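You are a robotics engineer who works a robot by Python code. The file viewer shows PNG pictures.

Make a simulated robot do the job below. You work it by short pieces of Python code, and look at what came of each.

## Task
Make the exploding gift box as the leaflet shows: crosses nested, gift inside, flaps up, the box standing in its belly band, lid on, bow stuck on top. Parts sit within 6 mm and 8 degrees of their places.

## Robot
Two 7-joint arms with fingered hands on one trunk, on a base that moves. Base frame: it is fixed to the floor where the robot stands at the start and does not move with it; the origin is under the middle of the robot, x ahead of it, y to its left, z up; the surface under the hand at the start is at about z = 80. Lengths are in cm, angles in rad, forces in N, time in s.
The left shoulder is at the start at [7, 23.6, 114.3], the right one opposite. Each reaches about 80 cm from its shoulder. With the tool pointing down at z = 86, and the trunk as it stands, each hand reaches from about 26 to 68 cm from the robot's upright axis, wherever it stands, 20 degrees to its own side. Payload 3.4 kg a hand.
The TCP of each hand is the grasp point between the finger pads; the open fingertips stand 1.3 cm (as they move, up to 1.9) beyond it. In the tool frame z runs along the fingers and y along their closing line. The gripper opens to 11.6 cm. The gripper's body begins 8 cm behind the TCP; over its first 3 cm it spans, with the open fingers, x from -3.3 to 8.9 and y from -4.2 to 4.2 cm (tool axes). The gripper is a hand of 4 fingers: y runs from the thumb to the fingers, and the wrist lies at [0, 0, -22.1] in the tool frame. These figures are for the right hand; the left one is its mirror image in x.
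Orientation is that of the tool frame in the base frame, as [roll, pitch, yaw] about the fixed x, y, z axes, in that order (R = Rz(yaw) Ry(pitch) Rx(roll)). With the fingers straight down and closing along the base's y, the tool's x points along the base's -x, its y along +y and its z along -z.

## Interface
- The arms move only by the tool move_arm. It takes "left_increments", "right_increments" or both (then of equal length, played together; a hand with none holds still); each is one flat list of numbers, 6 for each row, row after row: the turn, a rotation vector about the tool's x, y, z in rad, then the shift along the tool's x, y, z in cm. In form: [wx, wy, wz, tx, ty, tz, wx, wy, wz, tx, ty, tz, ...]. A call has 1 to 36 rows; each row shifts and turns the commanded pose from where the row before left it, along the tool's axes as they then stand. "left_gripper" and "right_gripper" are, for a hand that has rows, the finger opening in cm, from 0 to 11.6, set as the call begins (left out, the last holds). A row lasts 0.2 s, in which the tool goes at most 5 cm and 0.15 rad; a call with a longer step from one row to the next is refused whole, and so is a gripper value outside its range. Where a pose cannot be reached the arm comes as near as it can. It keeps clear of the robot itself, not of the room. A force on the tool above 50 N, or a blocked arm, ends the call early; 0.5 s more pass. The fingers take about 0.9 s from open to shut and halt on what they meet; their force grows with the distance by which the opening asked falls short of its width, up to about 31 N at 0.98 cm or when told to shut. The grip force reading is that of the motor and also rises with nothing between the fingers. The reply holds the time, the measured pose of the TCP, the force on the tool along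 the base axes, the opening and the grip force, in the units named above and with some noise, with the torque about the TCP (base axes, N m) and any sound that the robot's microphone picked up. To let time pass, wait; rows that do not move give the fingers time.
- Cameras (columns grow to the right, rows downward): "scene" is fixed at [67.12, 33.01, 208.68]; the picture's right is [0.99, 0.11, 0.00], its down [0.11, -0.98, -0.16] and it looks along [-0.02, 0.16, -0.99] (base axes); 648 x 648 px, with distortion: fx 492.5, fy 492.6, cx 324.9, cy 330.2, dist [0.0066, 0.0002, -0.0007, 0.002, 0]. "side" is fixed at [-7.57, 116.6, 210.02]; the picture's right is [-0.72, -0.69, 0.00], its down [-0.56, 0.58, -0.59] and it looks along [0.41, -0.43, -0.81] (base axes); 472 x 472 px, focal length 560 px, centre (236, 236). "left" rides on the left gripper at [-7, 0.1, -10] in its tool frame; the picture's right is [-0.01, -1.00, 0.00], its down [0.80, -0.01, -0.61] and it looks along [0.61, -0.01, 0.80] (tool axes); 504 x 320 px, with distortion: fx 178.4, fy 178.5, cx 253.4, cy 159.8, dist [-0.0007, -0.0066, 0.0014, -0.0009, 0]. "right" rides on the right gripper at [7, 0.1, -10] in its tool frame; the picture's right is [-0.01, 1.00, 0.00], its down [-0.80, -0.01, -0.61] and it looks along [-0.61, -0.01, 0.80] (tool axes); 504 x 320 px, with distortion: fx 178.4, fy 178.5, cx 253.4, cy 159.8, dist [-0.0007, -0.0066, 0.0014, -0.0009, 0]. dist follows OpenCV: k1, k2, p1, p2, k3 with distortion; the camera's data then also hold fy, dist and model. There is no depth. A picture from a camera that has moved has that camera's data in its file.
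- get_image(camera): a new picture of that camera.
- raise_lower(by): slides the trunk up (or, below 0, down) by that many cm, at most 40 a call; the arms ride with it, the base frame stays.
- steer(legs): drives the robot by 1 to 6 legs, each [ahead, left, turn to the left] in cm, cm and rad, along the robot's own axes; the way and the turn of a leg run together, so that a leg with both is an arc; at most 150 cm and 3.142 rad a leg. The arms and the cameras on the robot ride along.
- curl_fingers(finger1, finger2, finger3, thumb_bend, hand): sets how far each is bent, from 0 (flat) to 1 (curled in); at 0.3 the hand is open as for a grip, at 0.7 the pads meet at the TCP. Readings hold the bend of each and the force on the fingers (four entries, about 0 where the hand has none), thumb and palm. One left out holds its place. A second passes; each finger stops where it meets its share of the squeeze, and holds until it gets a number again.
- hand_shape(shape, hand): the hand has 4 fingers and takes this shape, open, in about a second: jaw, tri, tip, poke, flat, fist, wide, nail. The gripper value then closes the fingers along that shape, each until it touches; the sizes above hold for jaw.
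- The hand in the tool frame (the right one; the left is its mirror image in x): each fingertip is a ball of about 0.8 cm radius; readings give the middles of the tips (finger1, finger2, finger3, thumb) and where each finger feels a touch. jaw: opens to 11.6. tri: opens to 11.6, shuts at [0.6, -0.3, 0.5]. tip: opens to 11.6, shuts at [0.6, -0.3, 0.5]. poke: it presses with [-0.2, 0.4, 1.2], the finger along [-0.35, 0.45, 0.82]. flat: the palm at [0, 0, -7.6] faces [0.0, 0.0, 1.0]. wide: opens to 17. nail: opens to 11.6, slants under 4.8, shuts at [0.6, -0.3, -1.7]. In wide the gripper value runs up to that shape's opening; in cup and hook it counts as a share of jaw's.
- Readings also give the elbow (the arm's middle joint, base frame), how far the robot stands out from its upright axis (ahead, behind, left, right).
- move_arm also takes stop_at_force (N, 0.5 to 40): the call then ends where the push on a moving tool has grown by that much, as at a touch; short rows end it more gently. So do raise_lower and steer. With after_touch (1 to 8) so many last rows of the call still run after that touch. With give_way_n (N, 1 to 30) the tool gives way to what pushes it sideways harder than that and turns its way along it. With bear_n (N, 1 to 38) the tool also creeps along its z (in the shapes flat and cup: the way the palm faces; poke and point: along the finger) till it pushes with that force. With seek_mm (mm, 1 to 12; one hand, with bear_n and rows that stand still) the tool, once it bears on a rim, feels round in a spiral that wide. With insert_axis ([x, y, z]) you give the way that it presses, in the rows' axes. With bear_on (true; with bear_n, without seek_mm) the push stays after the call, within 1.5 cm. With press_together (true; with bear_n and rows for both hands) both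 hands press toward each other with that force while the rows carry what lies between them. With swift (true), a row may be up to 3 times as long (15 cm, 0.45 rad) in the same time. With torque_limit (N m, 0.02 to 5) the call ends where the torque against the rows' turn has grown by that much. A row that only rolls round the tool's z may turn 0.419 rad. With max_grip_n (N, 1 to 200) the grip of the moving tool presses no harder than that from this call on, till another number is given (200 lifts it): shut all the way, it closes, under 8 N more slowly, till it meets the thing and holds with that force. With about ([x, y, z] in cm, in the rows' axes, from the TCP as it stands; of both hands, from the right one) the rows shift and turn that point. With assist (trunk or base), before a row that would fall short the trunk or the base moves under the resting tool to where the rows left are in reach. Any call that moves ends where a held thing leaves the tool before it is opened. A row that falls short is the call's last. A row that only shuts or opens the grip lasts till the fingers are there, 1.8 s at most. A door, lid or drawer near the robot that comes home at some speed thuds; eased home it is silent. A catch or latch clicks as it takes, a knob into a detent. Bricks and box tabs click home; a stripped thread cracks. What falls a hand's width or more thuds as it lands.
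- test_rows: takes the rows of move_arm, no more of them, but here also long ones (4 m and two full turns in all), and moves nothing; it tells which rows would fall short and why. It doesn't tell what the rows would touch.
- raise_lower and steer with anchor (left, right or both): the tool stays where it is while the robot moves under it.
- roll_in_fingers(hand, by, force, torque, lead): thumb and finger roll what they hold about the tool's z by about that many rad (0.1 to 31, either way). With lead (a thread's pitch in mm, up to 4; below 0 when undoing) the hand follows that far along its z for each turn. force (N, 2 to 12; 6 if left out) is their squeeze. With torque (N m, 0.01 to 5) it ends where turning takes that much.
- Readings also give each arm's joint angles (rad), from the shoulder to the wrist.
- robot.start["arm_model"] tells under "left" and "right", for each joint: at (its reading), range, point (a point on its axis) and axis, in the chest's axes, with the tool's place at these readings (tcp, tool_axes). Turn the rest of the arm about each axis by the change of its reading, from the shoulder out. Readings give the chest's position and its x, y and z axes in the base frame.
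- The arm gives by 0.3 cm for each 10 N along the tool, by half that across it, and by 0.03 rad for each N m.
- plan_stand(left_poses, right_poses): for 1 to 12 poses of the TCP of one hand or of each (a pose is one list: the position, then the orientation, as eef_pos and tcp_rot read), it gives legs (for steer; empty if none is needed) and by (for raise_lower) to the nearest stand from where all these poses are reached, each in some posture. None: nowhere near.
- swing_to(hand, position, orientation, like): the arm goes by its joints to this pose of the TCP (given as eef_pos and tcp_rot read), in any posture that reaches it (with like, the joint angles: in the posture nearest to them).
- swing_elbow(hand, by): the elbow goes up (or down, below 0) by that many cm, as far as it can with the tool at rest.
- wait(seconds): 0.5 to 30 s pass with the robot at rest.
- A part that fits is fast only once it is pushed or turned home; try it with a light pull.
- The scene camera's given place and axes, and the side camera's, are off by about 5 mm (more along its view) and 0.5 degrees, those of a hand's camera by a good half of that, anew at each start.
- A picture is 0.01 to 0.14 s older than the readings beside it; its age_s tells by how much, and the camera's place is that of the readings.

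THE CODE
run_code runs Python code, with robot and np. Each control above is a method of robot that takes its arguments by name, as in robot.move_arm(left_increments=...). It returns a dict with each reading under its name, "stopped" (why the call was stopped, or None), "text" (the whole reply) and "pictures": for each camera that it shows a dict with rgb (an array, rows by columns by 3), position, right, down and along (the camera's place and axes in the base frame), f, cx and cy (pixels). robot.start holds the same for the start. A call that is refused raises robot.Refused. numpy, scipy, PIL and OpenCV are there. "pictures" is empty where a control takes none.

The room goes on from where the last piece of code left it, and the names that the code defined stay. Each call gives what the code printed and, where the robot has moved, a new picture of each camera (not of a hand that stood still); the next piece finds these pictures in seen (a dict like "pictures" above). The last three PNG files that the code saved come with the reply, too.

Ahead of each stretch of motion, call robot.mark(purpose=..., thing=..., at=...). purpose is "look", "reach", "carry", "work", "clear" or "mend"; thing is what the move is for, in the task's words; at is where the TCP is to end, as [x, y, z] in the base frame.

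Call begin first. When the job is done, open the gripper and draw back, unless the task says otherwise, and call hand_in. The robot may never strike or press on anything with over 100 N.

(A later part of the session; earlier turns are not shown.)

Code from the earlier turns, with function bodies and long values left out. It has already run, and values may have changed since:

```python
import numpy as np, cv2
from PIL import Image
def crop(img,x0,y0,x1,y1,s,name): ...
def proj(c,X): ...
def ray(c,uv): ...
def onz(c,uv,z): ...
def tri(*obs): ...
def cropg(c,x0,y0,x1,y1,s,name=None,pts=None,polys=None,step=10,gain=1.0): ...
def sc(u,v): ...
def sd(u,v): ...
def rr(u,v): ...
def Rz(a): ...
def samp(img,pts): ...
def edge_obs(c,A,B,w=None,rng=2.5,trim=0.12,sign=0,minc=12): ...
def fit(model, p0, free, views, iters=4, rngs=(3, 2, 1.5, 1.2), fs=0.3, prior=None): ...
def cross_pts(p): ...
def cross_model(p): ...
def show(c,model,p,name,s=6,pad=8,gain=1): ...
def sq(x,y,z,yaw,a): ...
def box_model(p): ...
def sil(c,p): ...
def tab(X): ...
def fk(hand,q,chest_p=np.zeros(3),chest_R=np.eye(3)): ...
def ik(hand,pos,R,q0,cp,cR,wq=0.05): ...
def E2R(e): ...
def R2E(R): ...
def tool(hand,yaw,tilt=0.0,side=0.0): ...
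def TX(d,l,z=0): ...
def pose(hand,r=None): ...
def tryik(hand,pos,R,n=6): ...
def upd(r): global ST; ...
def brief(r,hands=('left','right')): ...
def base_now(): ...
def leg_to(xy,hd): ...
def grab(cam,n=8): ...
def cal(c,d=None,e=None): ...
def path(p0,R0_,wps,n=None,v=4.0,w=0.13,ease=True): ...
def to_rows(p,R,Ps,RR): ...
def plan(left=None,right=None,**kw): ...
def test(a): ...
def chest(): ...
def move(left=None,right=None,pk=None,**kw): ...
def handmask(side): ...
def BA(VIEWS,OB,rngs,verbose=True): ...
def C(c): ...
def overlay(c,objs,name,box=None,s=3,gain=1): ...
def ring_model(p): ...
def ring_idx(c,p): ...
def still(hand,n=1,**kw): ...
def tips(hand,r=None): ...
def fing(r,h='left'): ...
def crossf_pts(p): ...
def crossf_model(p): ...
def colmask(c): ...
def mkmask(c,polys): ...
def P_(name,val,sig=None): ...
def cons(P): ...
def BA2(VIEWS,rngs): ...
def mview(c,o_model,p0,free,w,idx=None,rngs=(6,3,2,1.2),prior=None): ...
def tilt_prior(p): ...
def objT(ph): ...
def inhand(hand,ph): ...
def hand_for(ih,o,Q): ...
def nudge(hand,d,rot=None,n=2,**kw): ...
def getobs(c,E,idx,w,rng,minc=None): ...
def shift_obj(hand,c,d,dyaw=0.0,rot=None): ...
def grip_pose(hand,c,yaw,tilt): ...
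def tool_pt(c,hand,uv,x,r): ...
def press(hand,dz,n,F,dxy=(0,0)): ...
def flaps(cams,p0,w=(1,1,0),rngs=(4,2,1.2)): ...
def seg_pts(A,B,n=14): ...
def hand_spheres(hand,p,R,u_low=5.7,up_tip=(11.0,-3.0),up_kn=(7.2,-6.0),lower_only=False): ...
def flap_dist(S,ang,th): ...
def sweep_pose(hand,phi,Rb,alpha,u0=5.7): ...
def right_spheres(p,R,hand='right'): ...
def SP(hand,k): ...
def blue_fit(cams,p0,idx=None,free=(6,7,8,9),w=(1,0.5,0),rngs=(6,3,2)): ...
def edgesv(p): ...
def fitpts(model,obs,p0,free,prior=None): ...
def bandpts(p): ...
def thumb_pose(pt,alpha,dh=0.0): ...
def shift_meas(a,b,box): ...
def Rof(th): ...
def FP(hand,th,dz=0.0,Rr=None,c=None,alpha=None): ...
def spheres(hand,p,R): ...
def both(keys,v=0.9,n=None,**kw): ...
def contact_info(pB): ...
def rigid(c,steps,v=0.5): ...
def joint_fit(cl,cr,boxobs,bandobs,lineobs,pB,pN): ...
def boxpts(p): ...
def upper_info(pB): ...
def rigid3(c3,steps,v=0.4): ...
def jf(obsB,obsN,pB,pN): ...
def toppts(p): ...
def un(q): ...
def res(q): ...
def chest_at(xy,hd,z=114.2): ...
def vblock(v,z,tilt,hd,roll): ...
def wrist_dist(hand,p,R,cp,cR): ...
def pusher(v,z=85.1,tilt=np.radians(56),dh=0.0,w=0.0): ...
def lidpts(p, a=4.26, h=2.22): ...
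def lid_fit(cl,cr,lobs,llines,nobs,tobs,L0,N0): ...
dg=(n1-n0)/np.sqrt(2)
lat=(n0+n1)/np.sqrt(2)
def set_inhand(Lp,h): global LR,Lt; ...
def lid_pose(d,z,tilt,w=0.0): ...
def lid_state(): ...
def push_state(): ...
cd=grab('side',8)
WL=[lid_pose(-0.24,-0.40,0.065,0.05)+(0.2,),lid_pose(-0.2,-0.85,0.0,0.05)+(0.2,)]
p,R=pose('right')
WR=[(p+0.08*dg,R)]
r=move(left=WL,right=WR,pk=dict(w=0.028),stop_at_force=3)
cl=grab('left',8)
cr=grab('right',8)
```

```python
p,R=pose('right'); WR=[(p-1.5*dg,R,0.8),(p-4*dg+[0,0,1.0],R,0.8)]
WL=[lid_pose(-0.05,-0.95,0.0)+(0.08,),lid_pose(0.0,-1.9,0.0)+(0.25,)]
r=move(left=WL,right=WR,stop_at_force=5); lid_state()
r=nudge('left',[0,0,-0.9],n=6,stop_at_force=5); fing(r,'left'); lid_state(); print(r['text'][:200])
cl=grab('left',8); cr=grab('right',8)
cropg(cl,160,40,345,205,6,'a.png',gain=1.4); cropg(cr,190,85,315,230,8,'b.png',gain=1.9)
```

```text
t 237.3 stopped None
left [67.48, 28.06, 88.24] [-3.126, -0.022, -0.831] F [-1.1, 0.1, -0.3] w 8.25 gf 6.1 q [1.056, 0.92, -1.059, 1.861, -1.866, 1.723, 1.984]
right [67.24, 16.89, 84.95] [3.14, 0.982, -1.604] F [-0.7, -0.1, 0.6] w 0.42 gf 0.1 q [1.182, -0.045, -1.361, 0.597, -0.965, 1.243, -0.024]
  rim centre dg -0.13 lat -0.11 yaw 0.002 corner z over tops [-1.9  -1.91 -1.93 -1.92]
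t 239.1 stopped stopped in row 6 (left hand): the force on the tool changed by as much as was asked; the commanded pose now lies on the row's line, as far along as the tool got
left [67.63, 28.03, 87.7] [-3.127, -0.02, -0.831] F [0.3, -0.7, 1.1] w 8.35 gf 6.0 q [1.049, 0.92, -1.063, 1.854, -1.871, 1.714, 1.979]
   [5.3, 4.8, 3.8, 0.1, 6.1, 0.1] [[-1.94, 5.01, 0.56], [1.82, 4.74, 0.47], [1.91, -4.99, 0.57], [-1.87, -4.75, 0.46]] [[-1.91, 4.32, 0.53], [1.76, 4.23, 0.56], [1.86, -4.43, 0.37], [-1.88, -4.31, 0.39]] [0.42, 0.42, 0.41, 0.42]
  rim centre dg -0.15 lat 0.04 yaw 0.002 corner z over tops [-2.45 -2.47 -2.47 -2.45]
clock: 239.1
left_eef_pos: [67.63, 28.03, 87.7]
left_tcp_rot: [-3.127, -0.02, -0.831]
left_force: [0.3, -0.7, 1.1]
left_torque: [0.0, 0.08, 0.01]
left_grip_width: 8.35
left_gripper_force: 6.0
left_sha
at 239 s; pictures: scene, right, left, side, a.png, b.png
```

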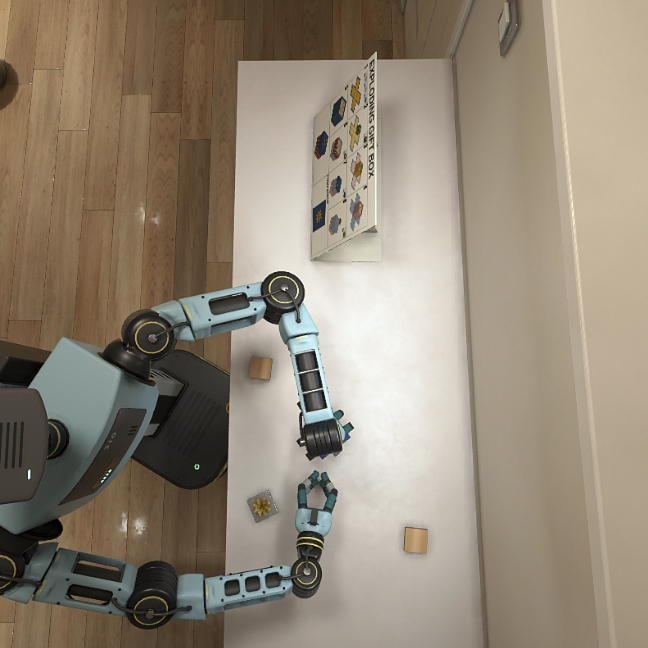

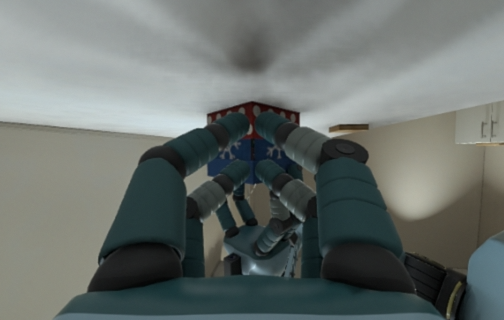

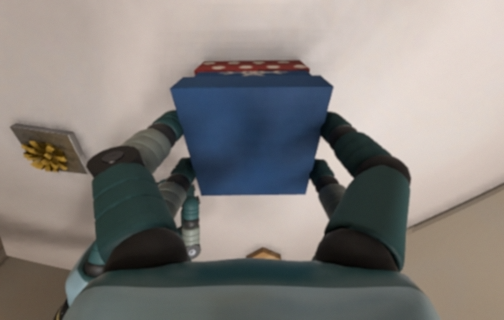

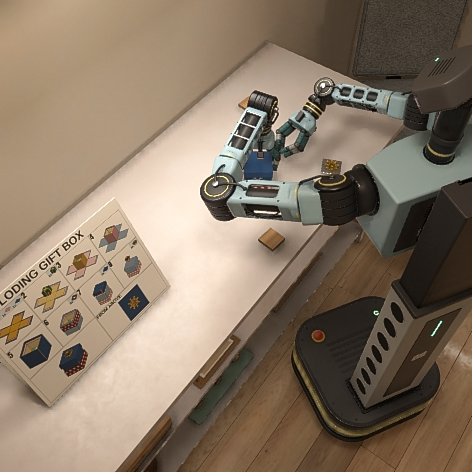

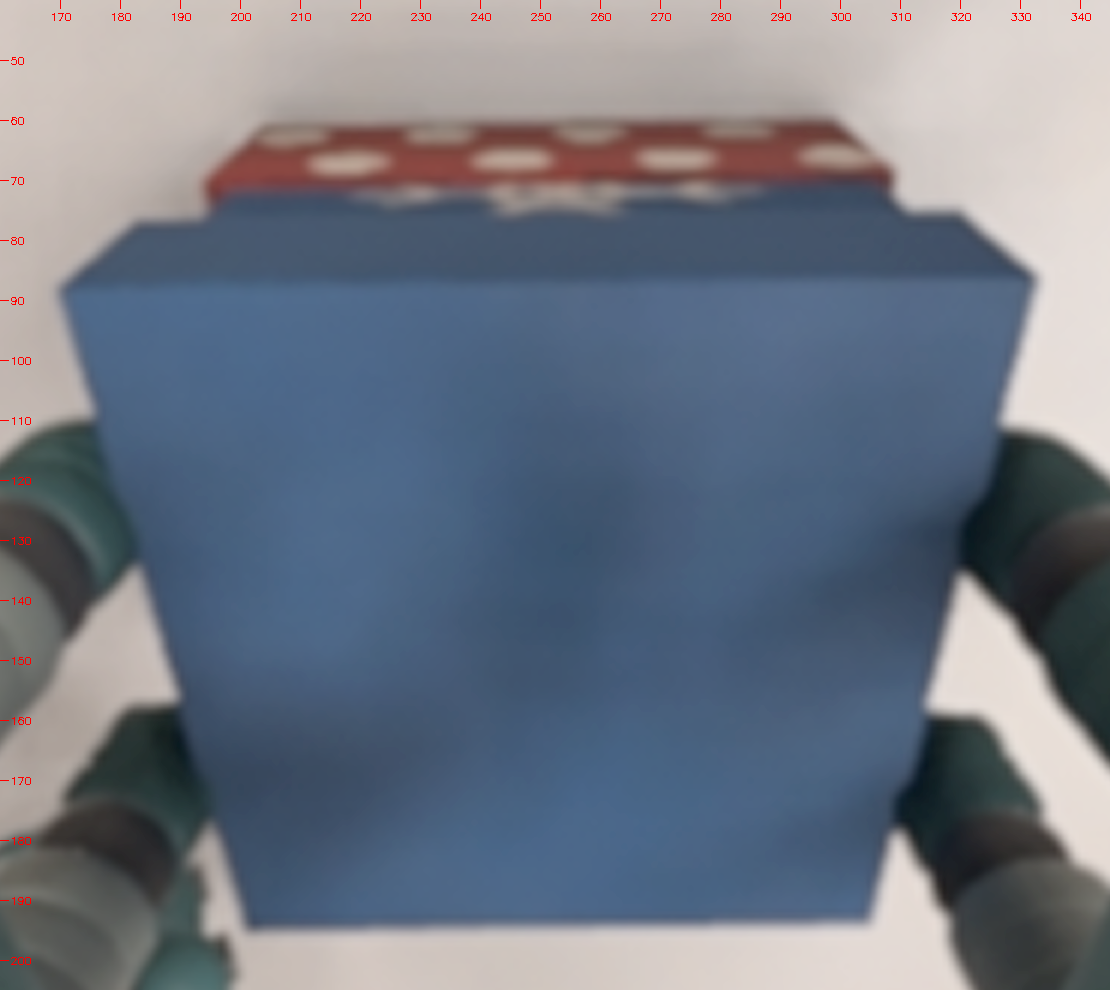

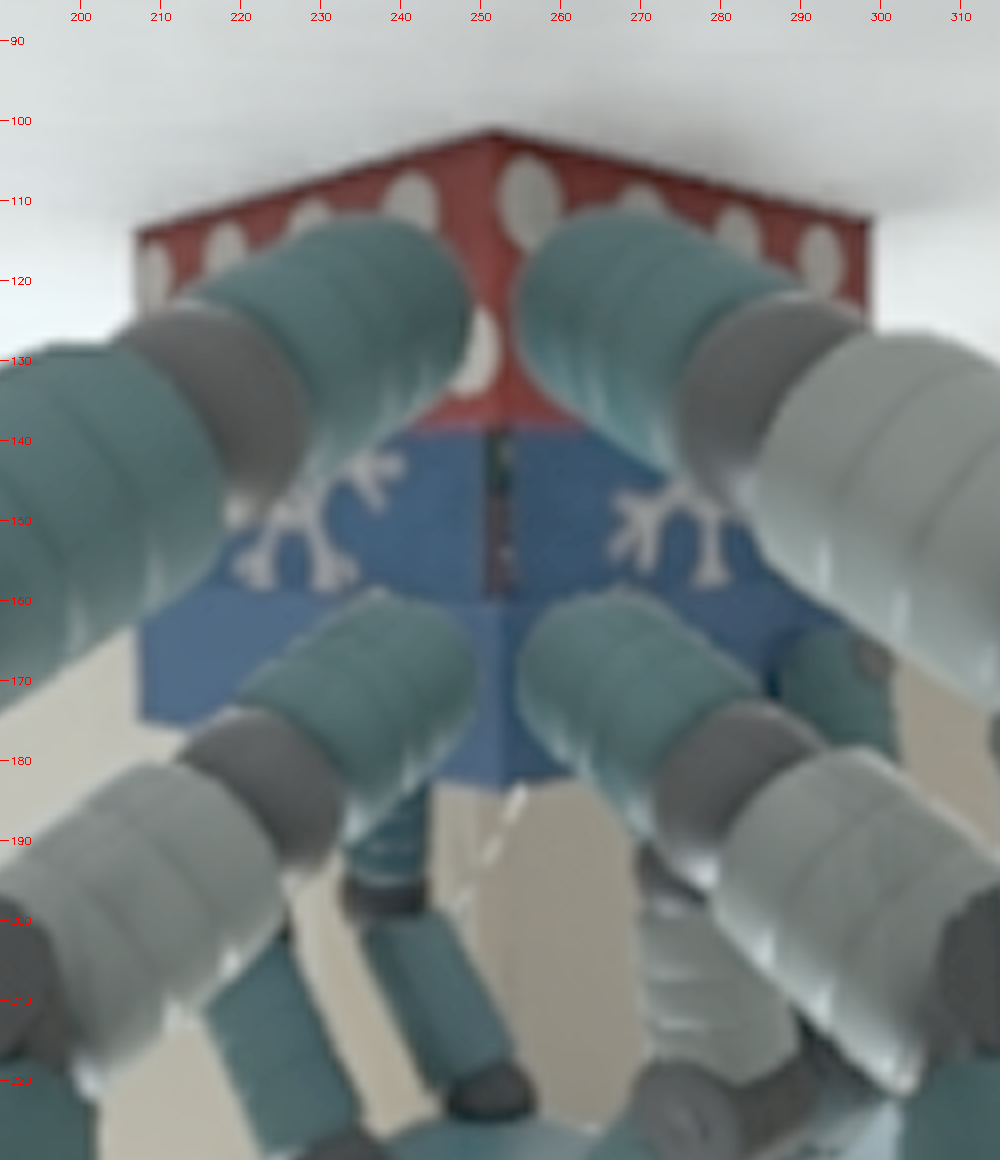

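```python
cs=grab('scene',16); cd=grab('side',16); cl=grab('left',16)
a=cropg(cs,240,484,284,528,16,step=5); b=cropg(cd,311,146,351,186,17.6,step=5)
Image.fromarray(np.hstack([a,b[:a.shape[0]]])).save('a.png')
cropg(cl,0,110,100,190,12,'b.png',step=5,gain=1.3)
```

```text
at 239 s; pictures: a.png, b.png
```

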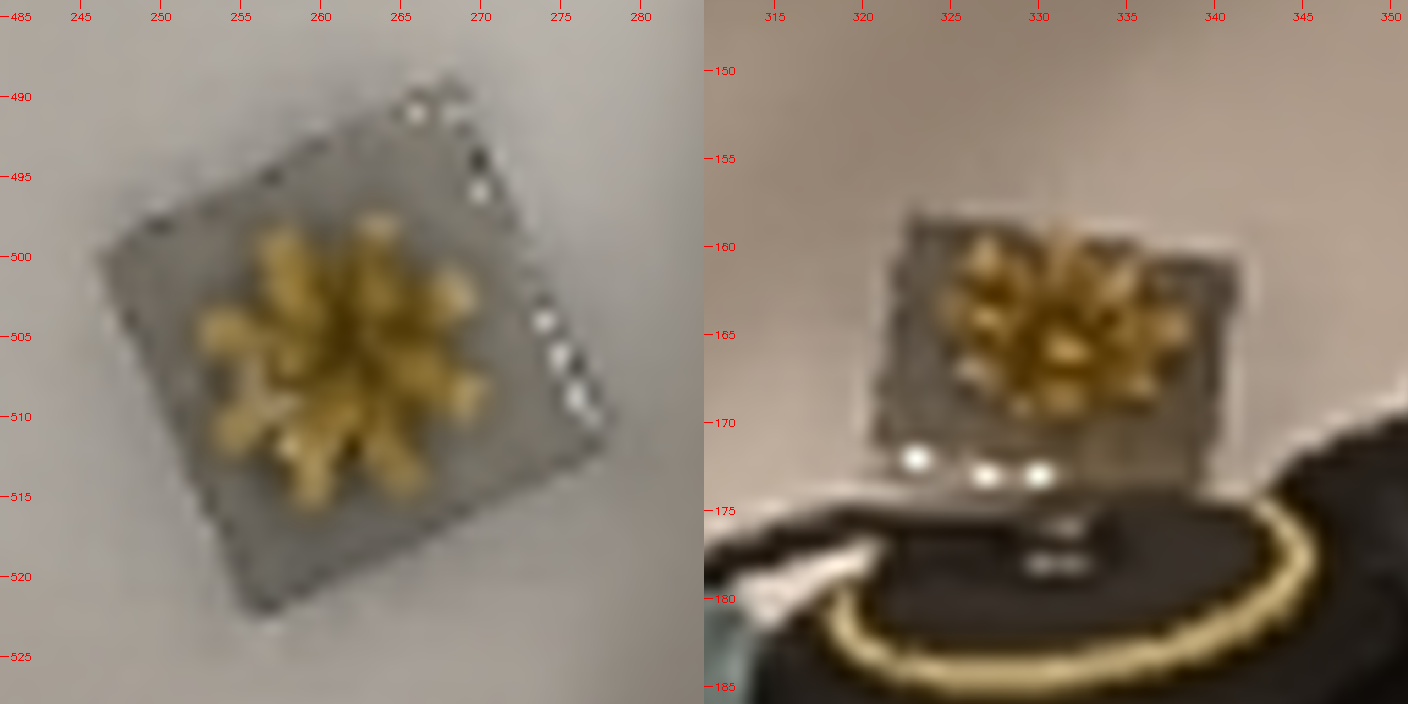

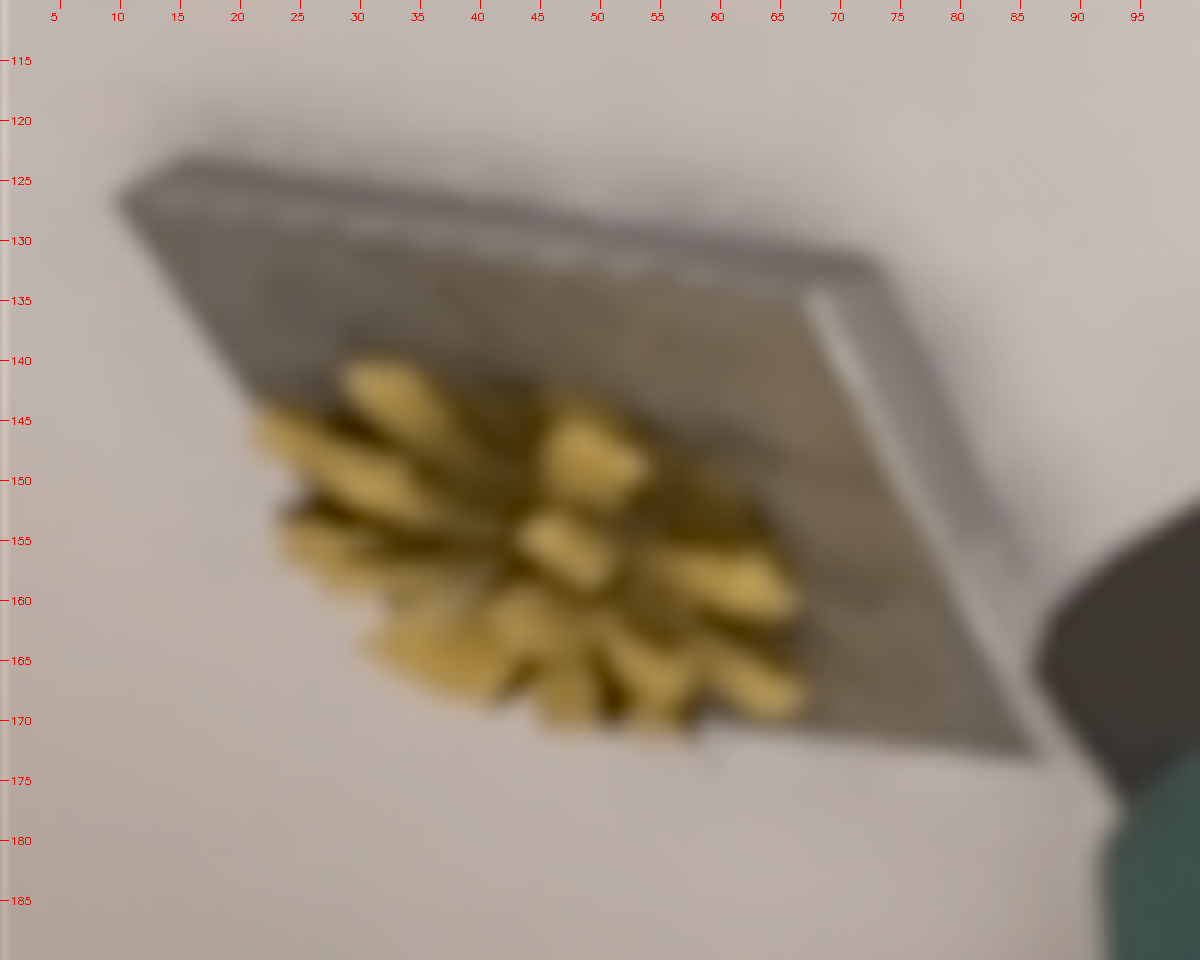

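```python
Ls,Ld,Ll=C(cs),C(cd),C(cl)
def platepts(p): return np.array(list(sq(p[0],p[1],p[2],p[3],p[4]))+list(sq(p[0],p[1],80.09,p[3],p[4])))
p0=np.array([54.15,8.2,80.6,-1.01,3.1]); print(np.round(proj(Ls,platepts(p0)[:4]),1),np.round(proj(Ll,platepts(p0)),1))
def near(c,P,uv): return int(np.argmin(np.linalg.norm(proj(c,P)-uv,axis=1)))
P=platepts(p0)
obs=[(Ls,near(Ls,P[:4],uv),uv) for uv in [(268.3,488.7),(278.3,512),(255.7,523),(245.7,499.8)]]+[(Ll,near(Ll,P[:4],uv),uv) for uv in [(9.3,126.8),(67.5,134),(87.3,173.5)]]+[(Ll,4+near(Ll,P[4:],uv),uv) for uv in [(15.5,123),(73.5,131.5)]]
pP,r=fitpts(platepts,obs,p0,range(5)); print(np.round(pP,3),r)
print('bow centre',[np.round(onz(Ls,[(261.4,506.3)],z)[0],2) for z in (81.2,81.8)],tri((Ls,(261.4,506.3)),(Ll,(44,157)),(Ld,(331.3,164))))
RW=tool('left',pP[3]); bw=np.r_[pP[:2],86.0]
p,R=pose('left')
WL=[(p+[0,0,0.02],R,0.012),(p+[0,0,3.5],R,1.5),(p+[-2.5,-4,6],tool('left',-0.86)),(bw+[2,3,4.5],RW),(bw,RW,2)]
p,R=pose('right')
WR=[(p+[-1,-5,3],R),(np.array([64,-6,95.]),tool('right',1.35,1.0)),(np.array([62,-14,96.]),tool('right',1.25,0.95))]
test(plan(WL,WR))
```

```text
[[256.  524.3]
 [278.8 513.1]
 [268.5 489.5]
 [245.8 500.7]] [[ 37.  168.8]
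 [ 89.5 175.3]
 [ 69.  134.7]
 [  7.2 125.9]
 [ 40.5 166.2]
 [ 92.2 172.6]
 [ 72.5 132.3]
 [ 11.8 123.6]]
[54.183  8.537 80.762 -1.013  2.934] [ 0.1  0.5 -0.2 -0.5  0.8 -0.9  1.2 -0.1 -0.5 -0.5  0.4  0.8  0.4  0.3 -0.6  0.2 -0.8  0.1]
bow centre [array([53.98,  8.42, 81.2 ]), array([54.04,  8.54, 81.8 ])] (array([54.088,  8.472, 81.723]), [array([0.2, 0.2]), array([-1. ,  0.3]), array([-0.2,  0.3])])
14 rows: every row is in reach
left fingertips at the last pose, as now bent (base frame): [[48.9, 7.7, 85.5], [51.0, 4.5, 85.5], [59.3, 9.7, 85.5], [57.2, 12.8, 85.5]]
right fingertips at the last pose, as now bent (base frame): [[61.0, -14.4, 94.0], [61.7, -12.3, 97.1], [63.4, -13.0, 97.2], [62.8, -15.0, 94.2]]
at 239 s; pictures: scene, side
```

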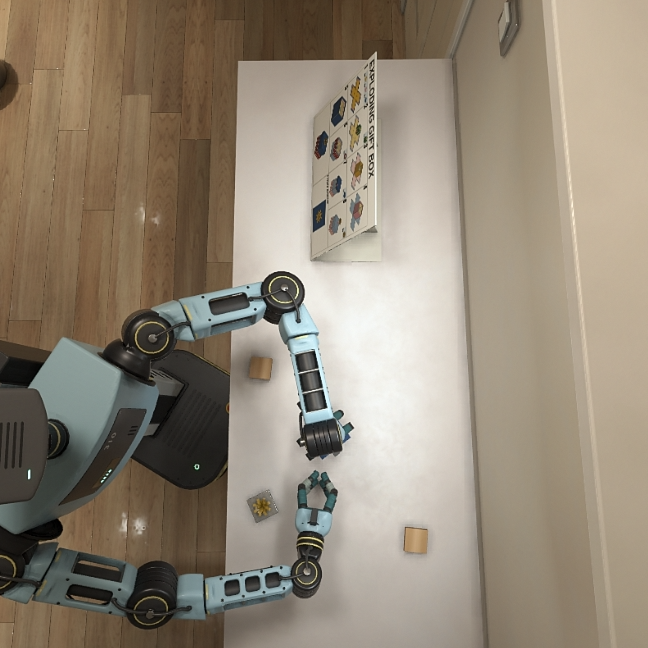

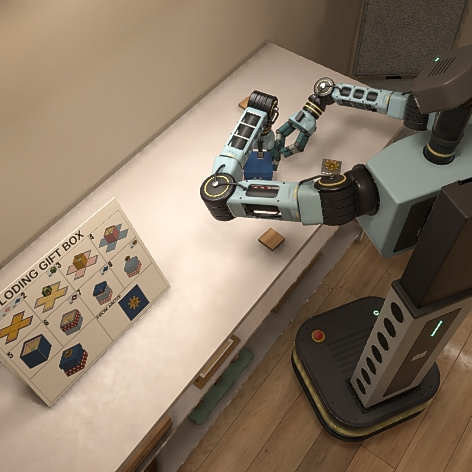

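```python
p,R=pose('left')
robot.mark(purpose='clear',thing='lid',at=[float(x) for x in p+[0,0,4]])
r=move(left=[(p+[0,0,0.02],R,0.008),(p+[0,0,1.5],R,1.0),(p+[-0.3,-0.5,4.2],R,1.5)],right=WR,left_gripper=9.8); fing(r,'left')
cl=grab('left',8); cropg(cl,140,20,370,200,5,'a.png',gain=1.4); cl_lid=cl
p,R=pose('left')
robot.mark(purpose='reach',thing='bow',at=[float(pP[0]),float(pP[1]),82.2])
r=move(left=[(p+[-3,-4.5,1.2],tool('left',-0.87)),(bw+[2,3,4],RW),(bw-[0,0,0.5],RW,2)],left_gripper=6.0); fing(r,'left')
cl=grab('left',10); cs=grab('scene',10); overlay(cl,[(box_model,[*pP,0.65])],'b.png',(170,50,340,190),8,gain=1.3)
cropg(cs,295,400,360,465,12,'c.png',gain=1.3,step=5)
```

```text
t 242.5 stopped None
left [67.25, 27.45, 91.87] [-3.124, -0.022, -0.831] F [-0.1, 0.7, -0.5] w 9.91 gf 0.0 q [1.117, 0.901, -1.025, 1.868, -1.817, 1.805, 2.007]
right [62.09, -13.98, 95.81] [3.14, 0.951, -1.894] F [-0.7, 0.1, 0.3] w 0.42 gf 0.1 q [1.307, 0.672, -1.22, 0.913, -0.901, 1.487, 0.079]
   [0.0, 0.0, 0.0, 0.0, 0.1, 0.1] [[-1.82, 5.78, 0.53], [1.9, 5.75, 0.5], [1.95, -5.71, 0.52], [-1.8, -5.69, 0.56]] None [0.36, 0.36, 0.36, 0.36]
t 244.9 stopped None
left [54.12, 8.44, 85.49] [-3.139, 0.005, -1.018] F [-0.1, 0.0, 0.2] w 5.96 gf 0.1 q [1.199, 0.302, -1.37, 1.691, -1.916, 1.695, 2.295]
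   [0.0, 0.0, 0.0, 0.0, 0.0, 0.0] [[-1.85, 3.79, 0.46], [1.85, 3.82, 0.39], [1.83, -3.79, 0.47], [-1.81, -3.74, 0.56]] None [0.49, 0.49, 0.49, 0.5]
at 245 s; pictures: scene, right, left, side, a.png, b.png, c.png
```

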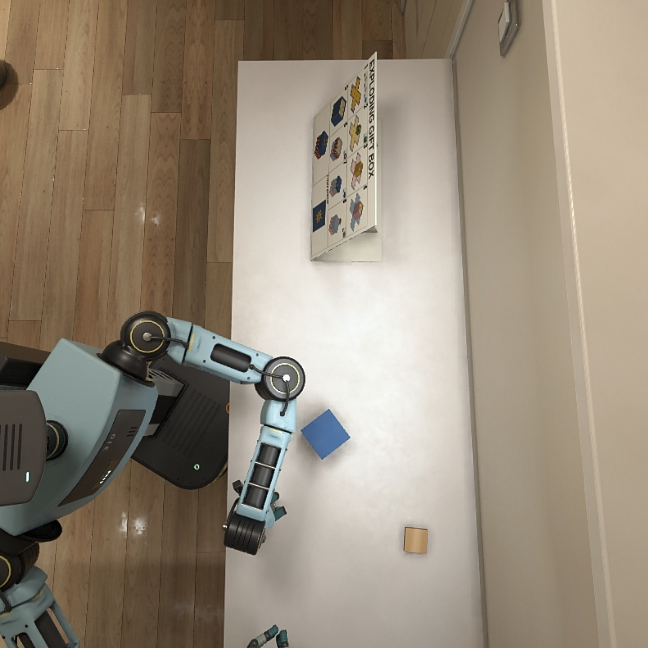

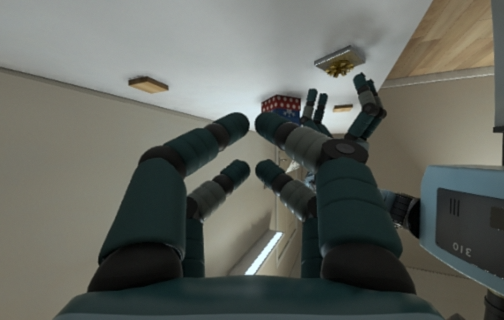

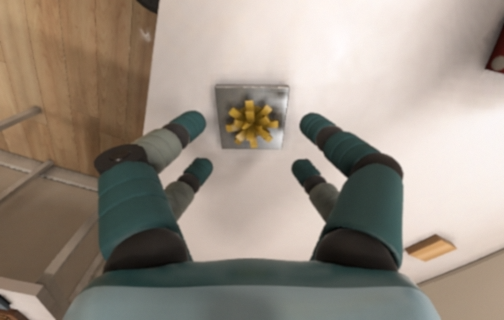

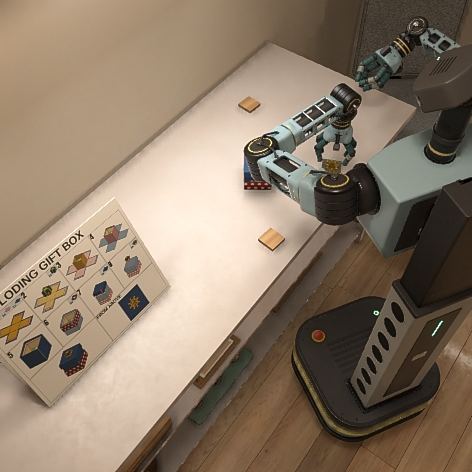

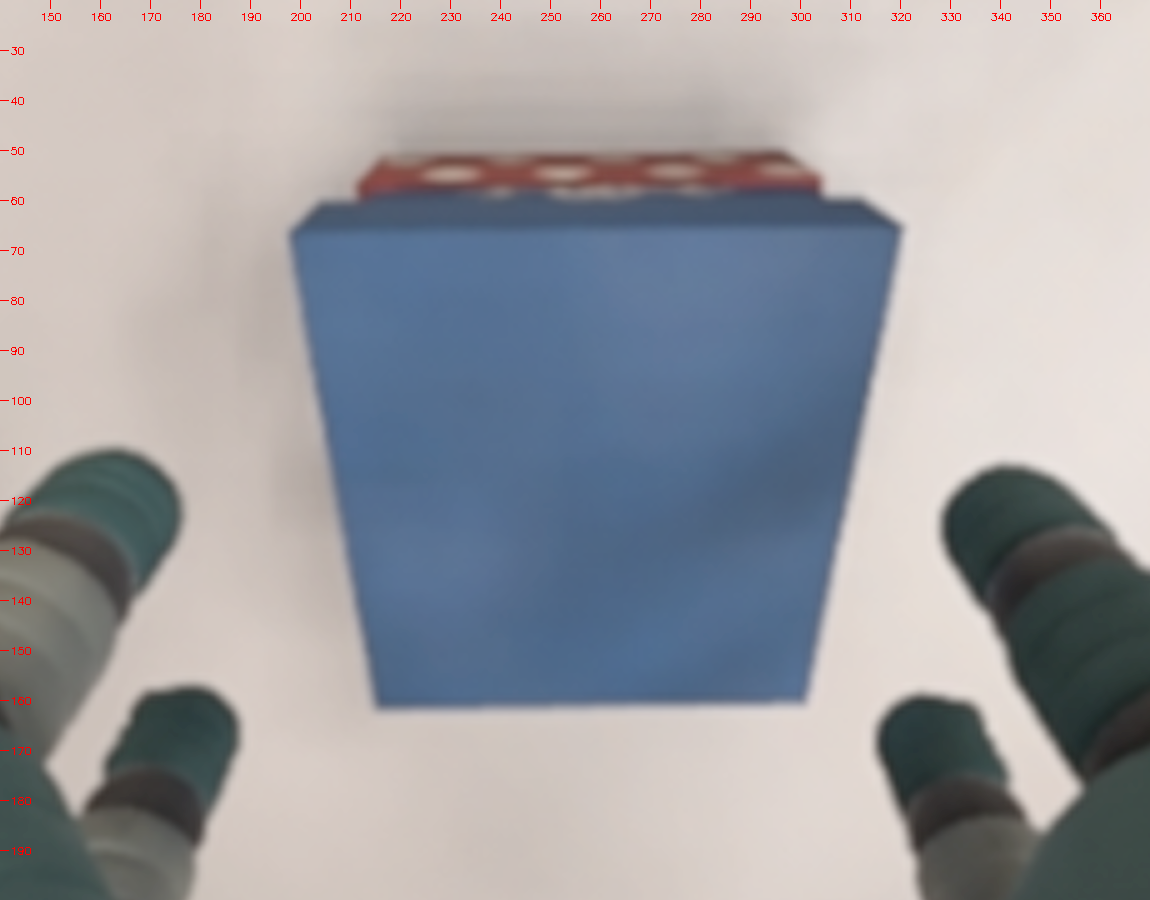

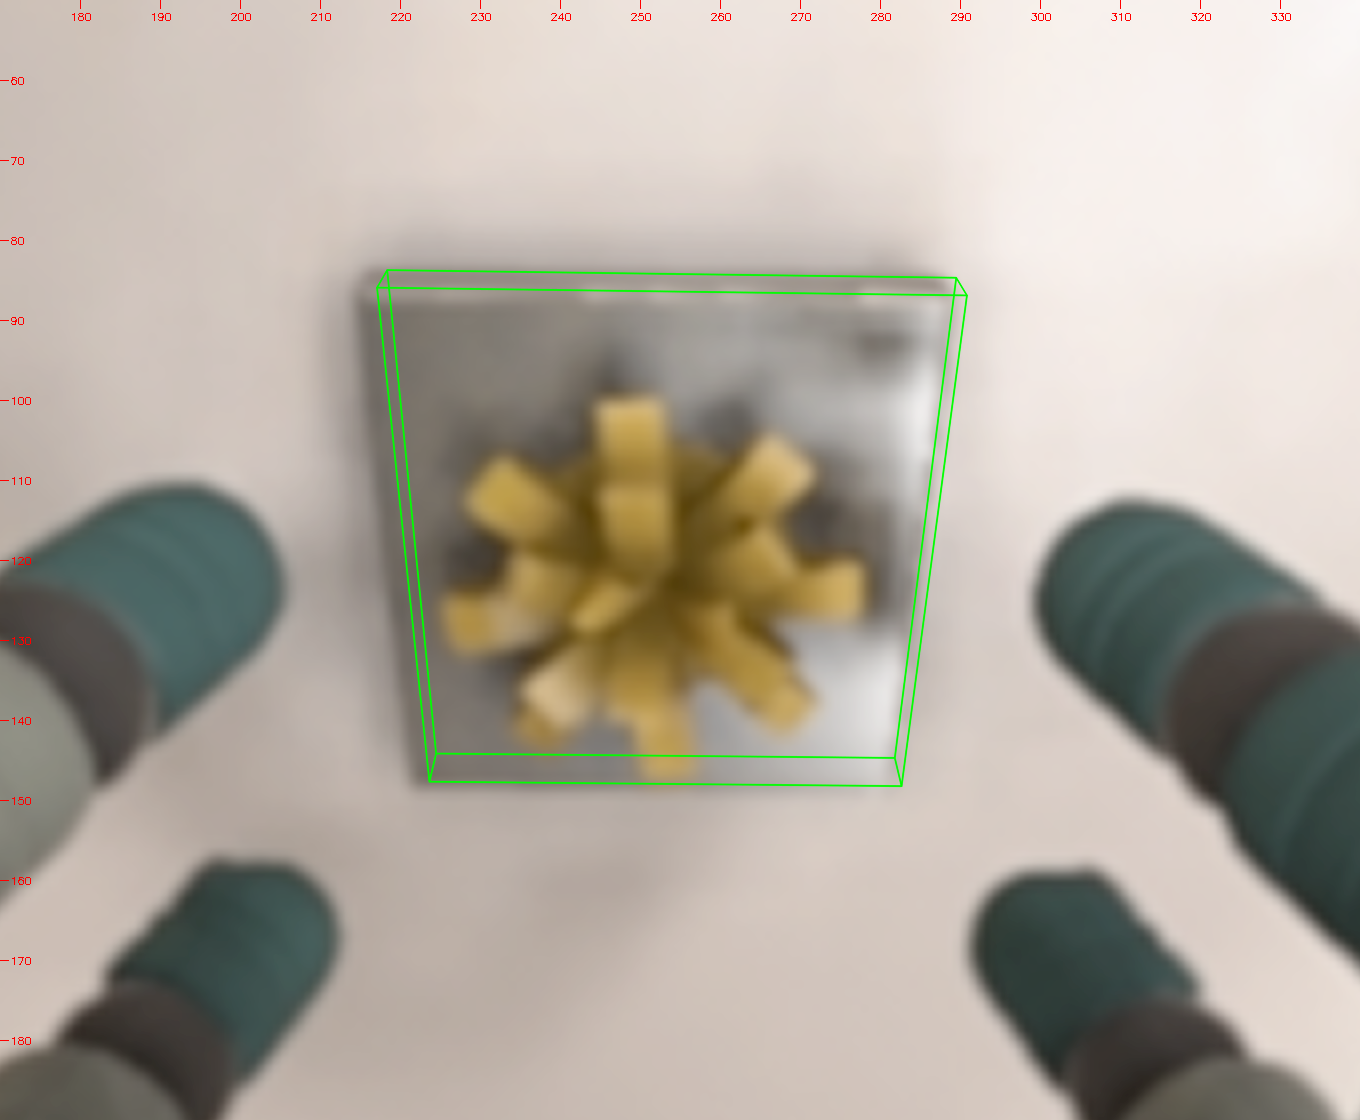

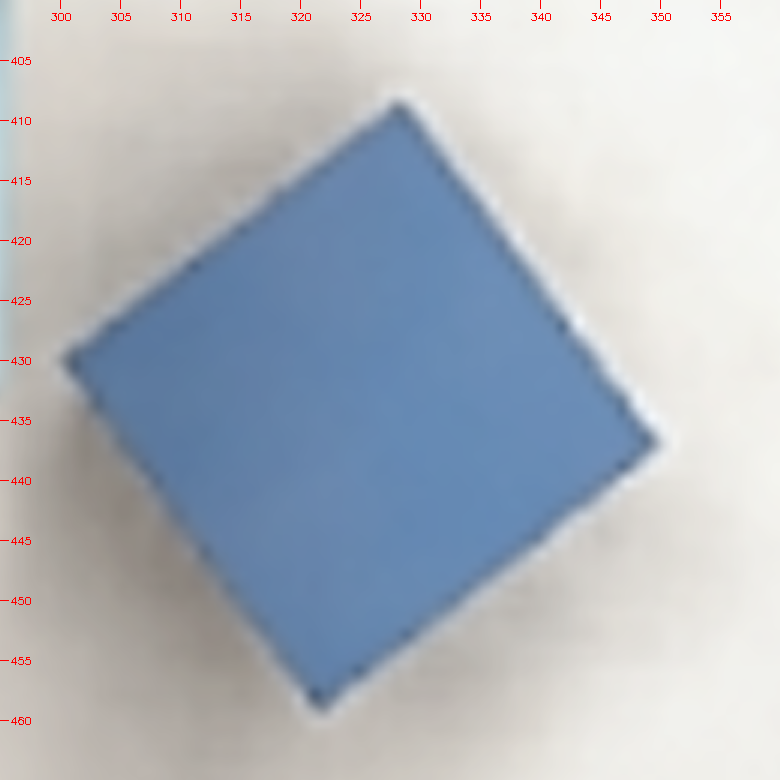

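```python
Ll=C(cl); Ls=C(cs)
for z in (81.5,81.8,82.1):
    q=onz(Ll,[(248.6,100),(225.5,128),(278,123.6),(253.5,147)],z); print(z,np.round(q.mean(0),2),np.round([np.linalg.norm(q[0]-q[3]),np.linalg.norm(q[1]-q[2])],2),round(np.arctan2(*(q[3]-q[0])[1::-1]),3),round(np.arctan2(*(q[2]-q[1])[1::-1])-np.pi/2,3))
pLid,q=mview([cs],box_model,[67.6,28.0,87.95,-0.82,4.26,2.22],[0,1,3,4],(-1,0,1),idx=[0,1,2,3],rngs=(3,2,1.2)); print('lid scene',np.round(pLid,3),q)
obs=[(C(cl_lid),3,(197.6,66.6)),(C(cl_lid),2,(320.6,65)),(C(cl_lid),1,(301,160.3)),(C(cl_lid),0,(215,162))]
pLid2,r=fitpts(lambda p:lidpts(p,4.26),obs,[67.6,28,87.95,-0.82,0,0],[0,1,2,3]); print('lid hand cam',np.round(pLid2,3),r)
bc=onz(Ll,[(248.6,100),(225.5,128),(278,123.6),(253.5,147)],81.8).mean(0)
p,R=pose('left')
r=move(left=[(np.r_[bc[:2],83.2],R,1.3),(np.r_[bc[:2],82.22],R,0.5)],left_gripper=4.6,max_grip_n=4,stop_at_force=4); fing(r,'left')
cl=grab('left',8); cropg(cl,170,70,340,210,7,'b.png',gain=1.3)
```

```text
81.5 [54.1   8.32 81.5 ] [4.45 4.57] -0.913 -0.909
81.8 [54.02  8.45 81.8 ] [4.36 4.48] -0.913 -0.909
82.1 [53.94  8.58 82.1 ] [4.26 4.38] -0.913 -0.909
lid scene [67.572 28.041 87.95  -0.808  4.287  2.22 ] (100, 0.024)
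lid hand cam [67.51  27.977 88.023 -0.806  0.     0.   ] [-0.1 -0.1 -0.1  0.1  0.2  0.1  0.1 -0.1]
t 247.7 stopped None
left [54.09, 8.65, 82.4] [-3.139, 0.003, -1.016] F [0.0, -0.5, -0.4] w 4.62 gf 0.1 q [1.154, 0.307, -1.41, 1.669, -1.963, 1.635, 2.279]
   [0.0, 0.0, 0.0, 0.1, 0.1, 0.0] [[-1.88, 3.07, 0.45], [1.9, 3.14, 0.39], [1.9, -3.14, 0.49], [-1.8, -3.1, 0.45]] None [0.54, 0.54, 0.54, 0.54]
at 248 s; pictures: scene, left, side, b.png
```

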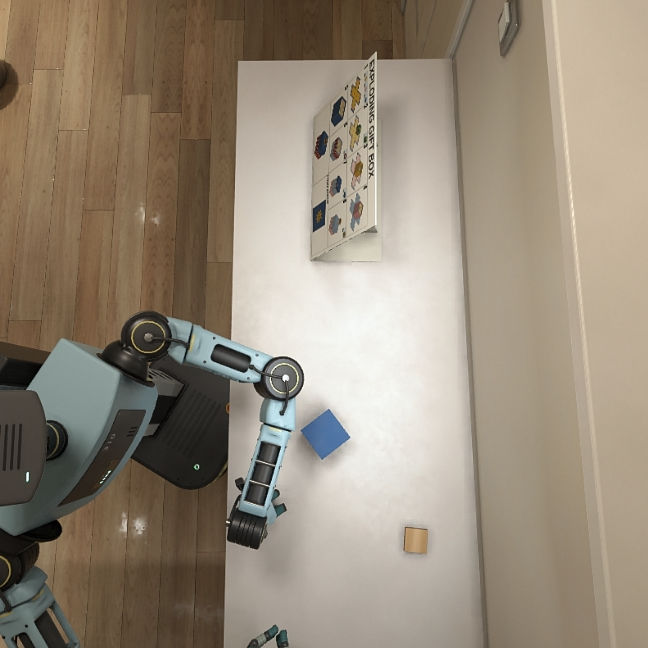

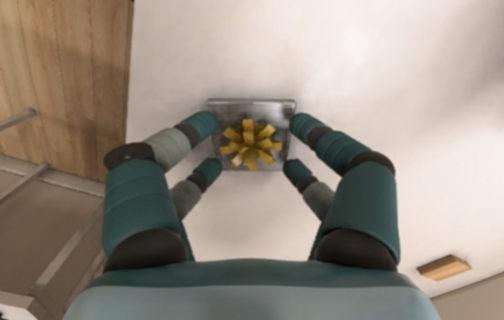

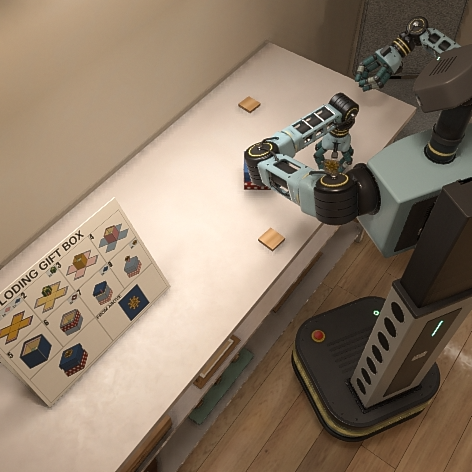

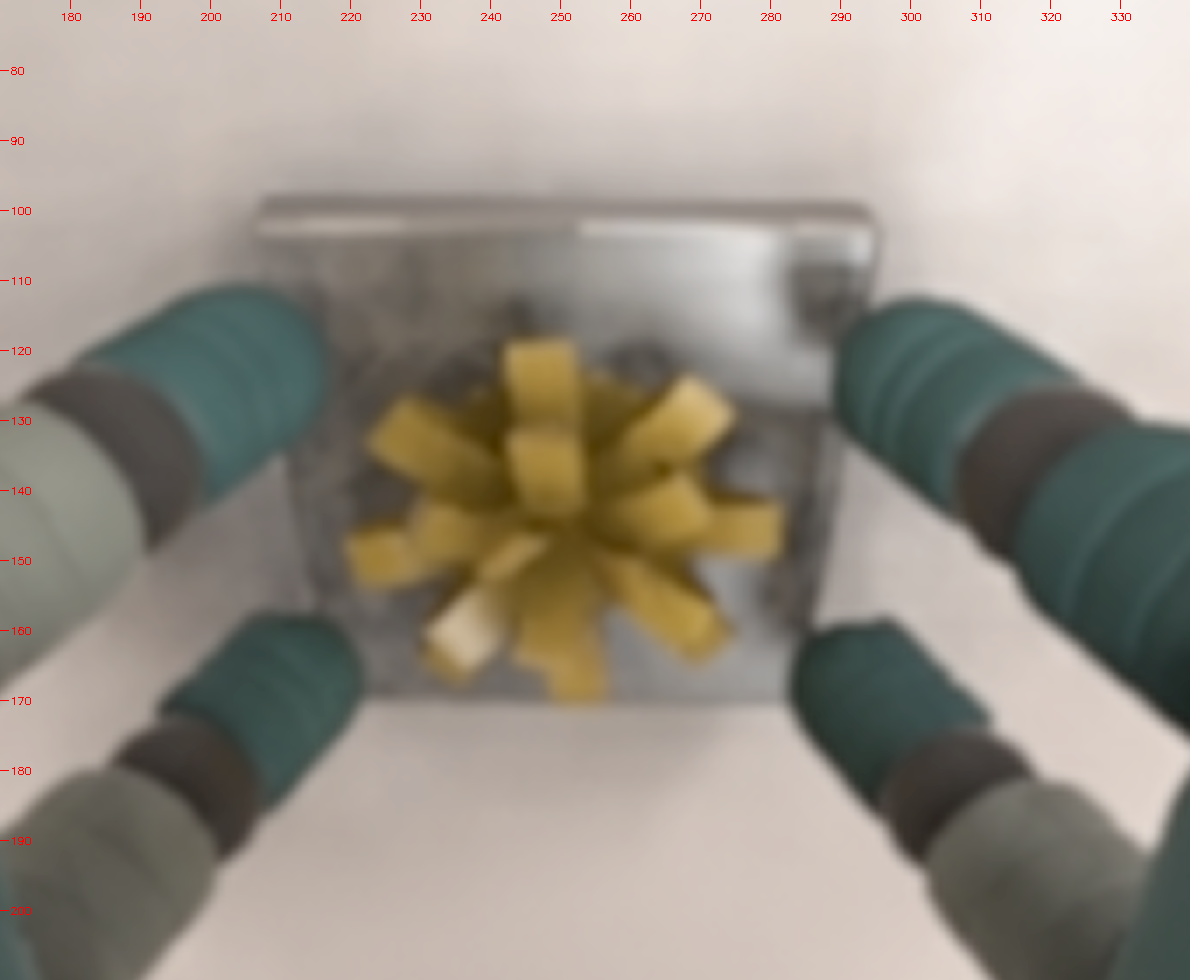

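```python
Ll2=C(cl)
T=np.array([tri((Ll,a),(Ll2,b))[0] for a,b in (((225.5,128),(219.8,150)),((278,123.6),(281.7,145.3)),((253.5,147),(252.8,170.3)))]); print(np.round(T,2))
q=onz(Ll2,[(247.2,118.7),(219.8,150),(281.7,145.3),(252.8,170.3)],81.8); bc=q.mean(0); print(bc)
p,R=pose('left')
r=move(left=[(np.r_[bc[:2],82.2],R)],pk=dict(n=2),stop_at_force=4)
r=still('left',6,left_gripper=0.8); fing(r,'left')
if min(r['left_finger forces'][i] for i in (0,1,2,4))<1.0: r=still('left',4); fing(r,'left')
cl=grab('left',8); cropg(cl,170,70,340,210,7,'b.png',gain=1.3)
```

```text
[[52.42  6.88 81.39]
 [55.74  9.97 82.1 ]
 [55.46  6.7  81.66]]
[54.181  8.559 81.8  ]
t 248.5 stopped None
left [54.14, 8.53, 82.11] [-3.139, 0.003, -1.018] F [0.6, -0.6, -0.3] w 4.62 gf 0.0 q [1.152, 0.302, -1.414, 1.66, -1.967, 1.632, 2.278]
t 250.2 stopped None
left [54.14, 8.53, 82.12] [-3.139, 0.003, -1.016] F [1.6, -0.3, 1.2] w 2.5 gf 3.1 q [1.152, 0.302, -1.414, 1.66, -1.967, 1.632, 2.278]
   [0.6, 2.5, 0.5, 0.0, 2.6, 0.0] [[-1.84, 1.68, 0.42], [1.89, 2.14, 0.34], [1.98, -1.81, 0.36], [-1.87, -2.04, 0.41]] [[-1.55, 1.5, 0.4], [1.4, 1.6, 0.48], [1.51, -1.57, 0.36], [-1.48, -1.63, 0.52]] [0.64, 0.62, 0.64, 0.61]
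t 251.1 stopped None
left [54.14, 8.53, 82.12] [-3.139, 0.003, -1.016] F [-0.1, -0.3, 0.5] w 2.51 gf 3.4 q [1.152, 0.302, -1.414, 1.66, -1.967, 1.632, 2.278]
   [0.7, 2.4, 0.5, 0.0, 2.9, 0.0] [[-1.84, 1.68, 0.42], [1.89, 2.14, 0.34], [1.98, -1.81, 0.36], [-1.87, -2.04, 0.41]] [[-1.64, 1.5, 0.46], [1.45, 1.56, 0.4], [1.49, -1.55, 0.44], [-1.48, -1.56, 0.57]] [0.64, 0.62, 0.64, 0.61]
at 251 s; pictures: scene, left, side, b.png
```

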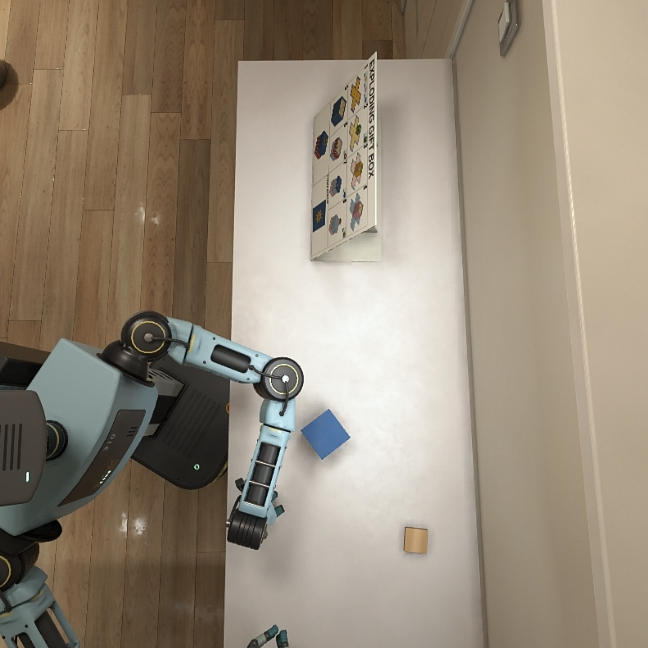

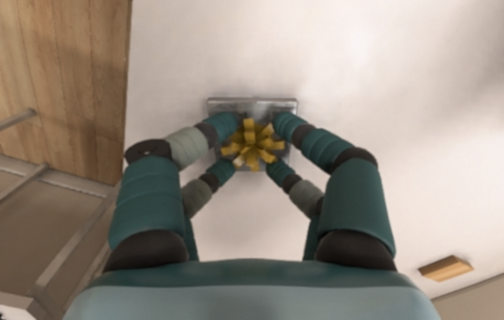

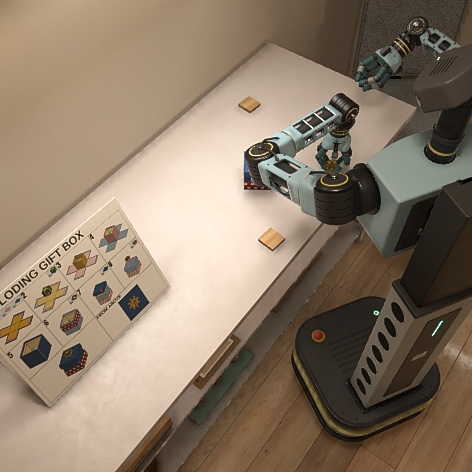

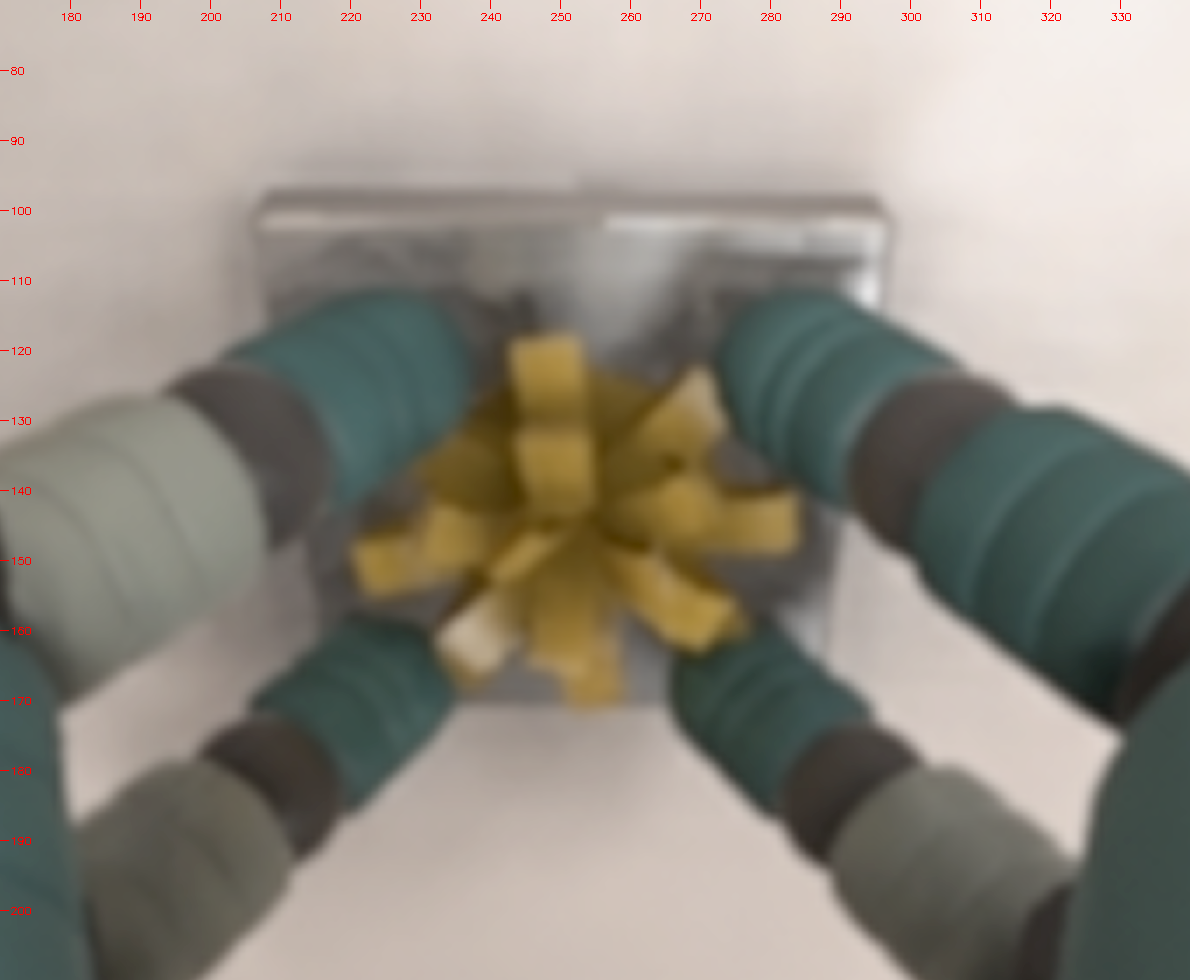

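```python
LC=np.array([67.55,28.02]); RT=tool('left',-0.912)
robot.mark(purpose='carry',thing='bow',at=[67.55,28.02,89.4])
p,R=pose('left')
r=move(left=[(p+[0,0,0.6],R,0.4),(p+[0,0,3.0],R,1.3)],max_grip_n=7,stop_at_force=10); fing(r,'left')
cl=grab('left',6); cropg(cl,170,60,340,200,7,'b.png',gain=1.3)
```

```text
t 253.0 stopped None
left [54.07, 8.55, 85.04] [-3.139, 0.003, -1.016] F [0.5, -0.1, 0.5] w 2.52 gf 6.8 q [1.192, 0.305, -1.375, 1.693, -1.923, 1.686, 2.293]
   [3.1, 5.0, 4.4, 0.0, 6.2, 0.0] [[-1.89, 1.56, 0.31], [1.94, 2.01, 0.32], [1.9, -1.62, 0.33], [-1.88, -1.88, 0.29]] [[-1.71, 1.35, 0.31], [1.47, 1.53, 0.45], [1.56, -1.44, 0.44], [-1.45, -1.54, 0.39]] [0.65, 0.62, 0.65, 0.61]
at 253 s; pictures: scene, left, side, b.png
```

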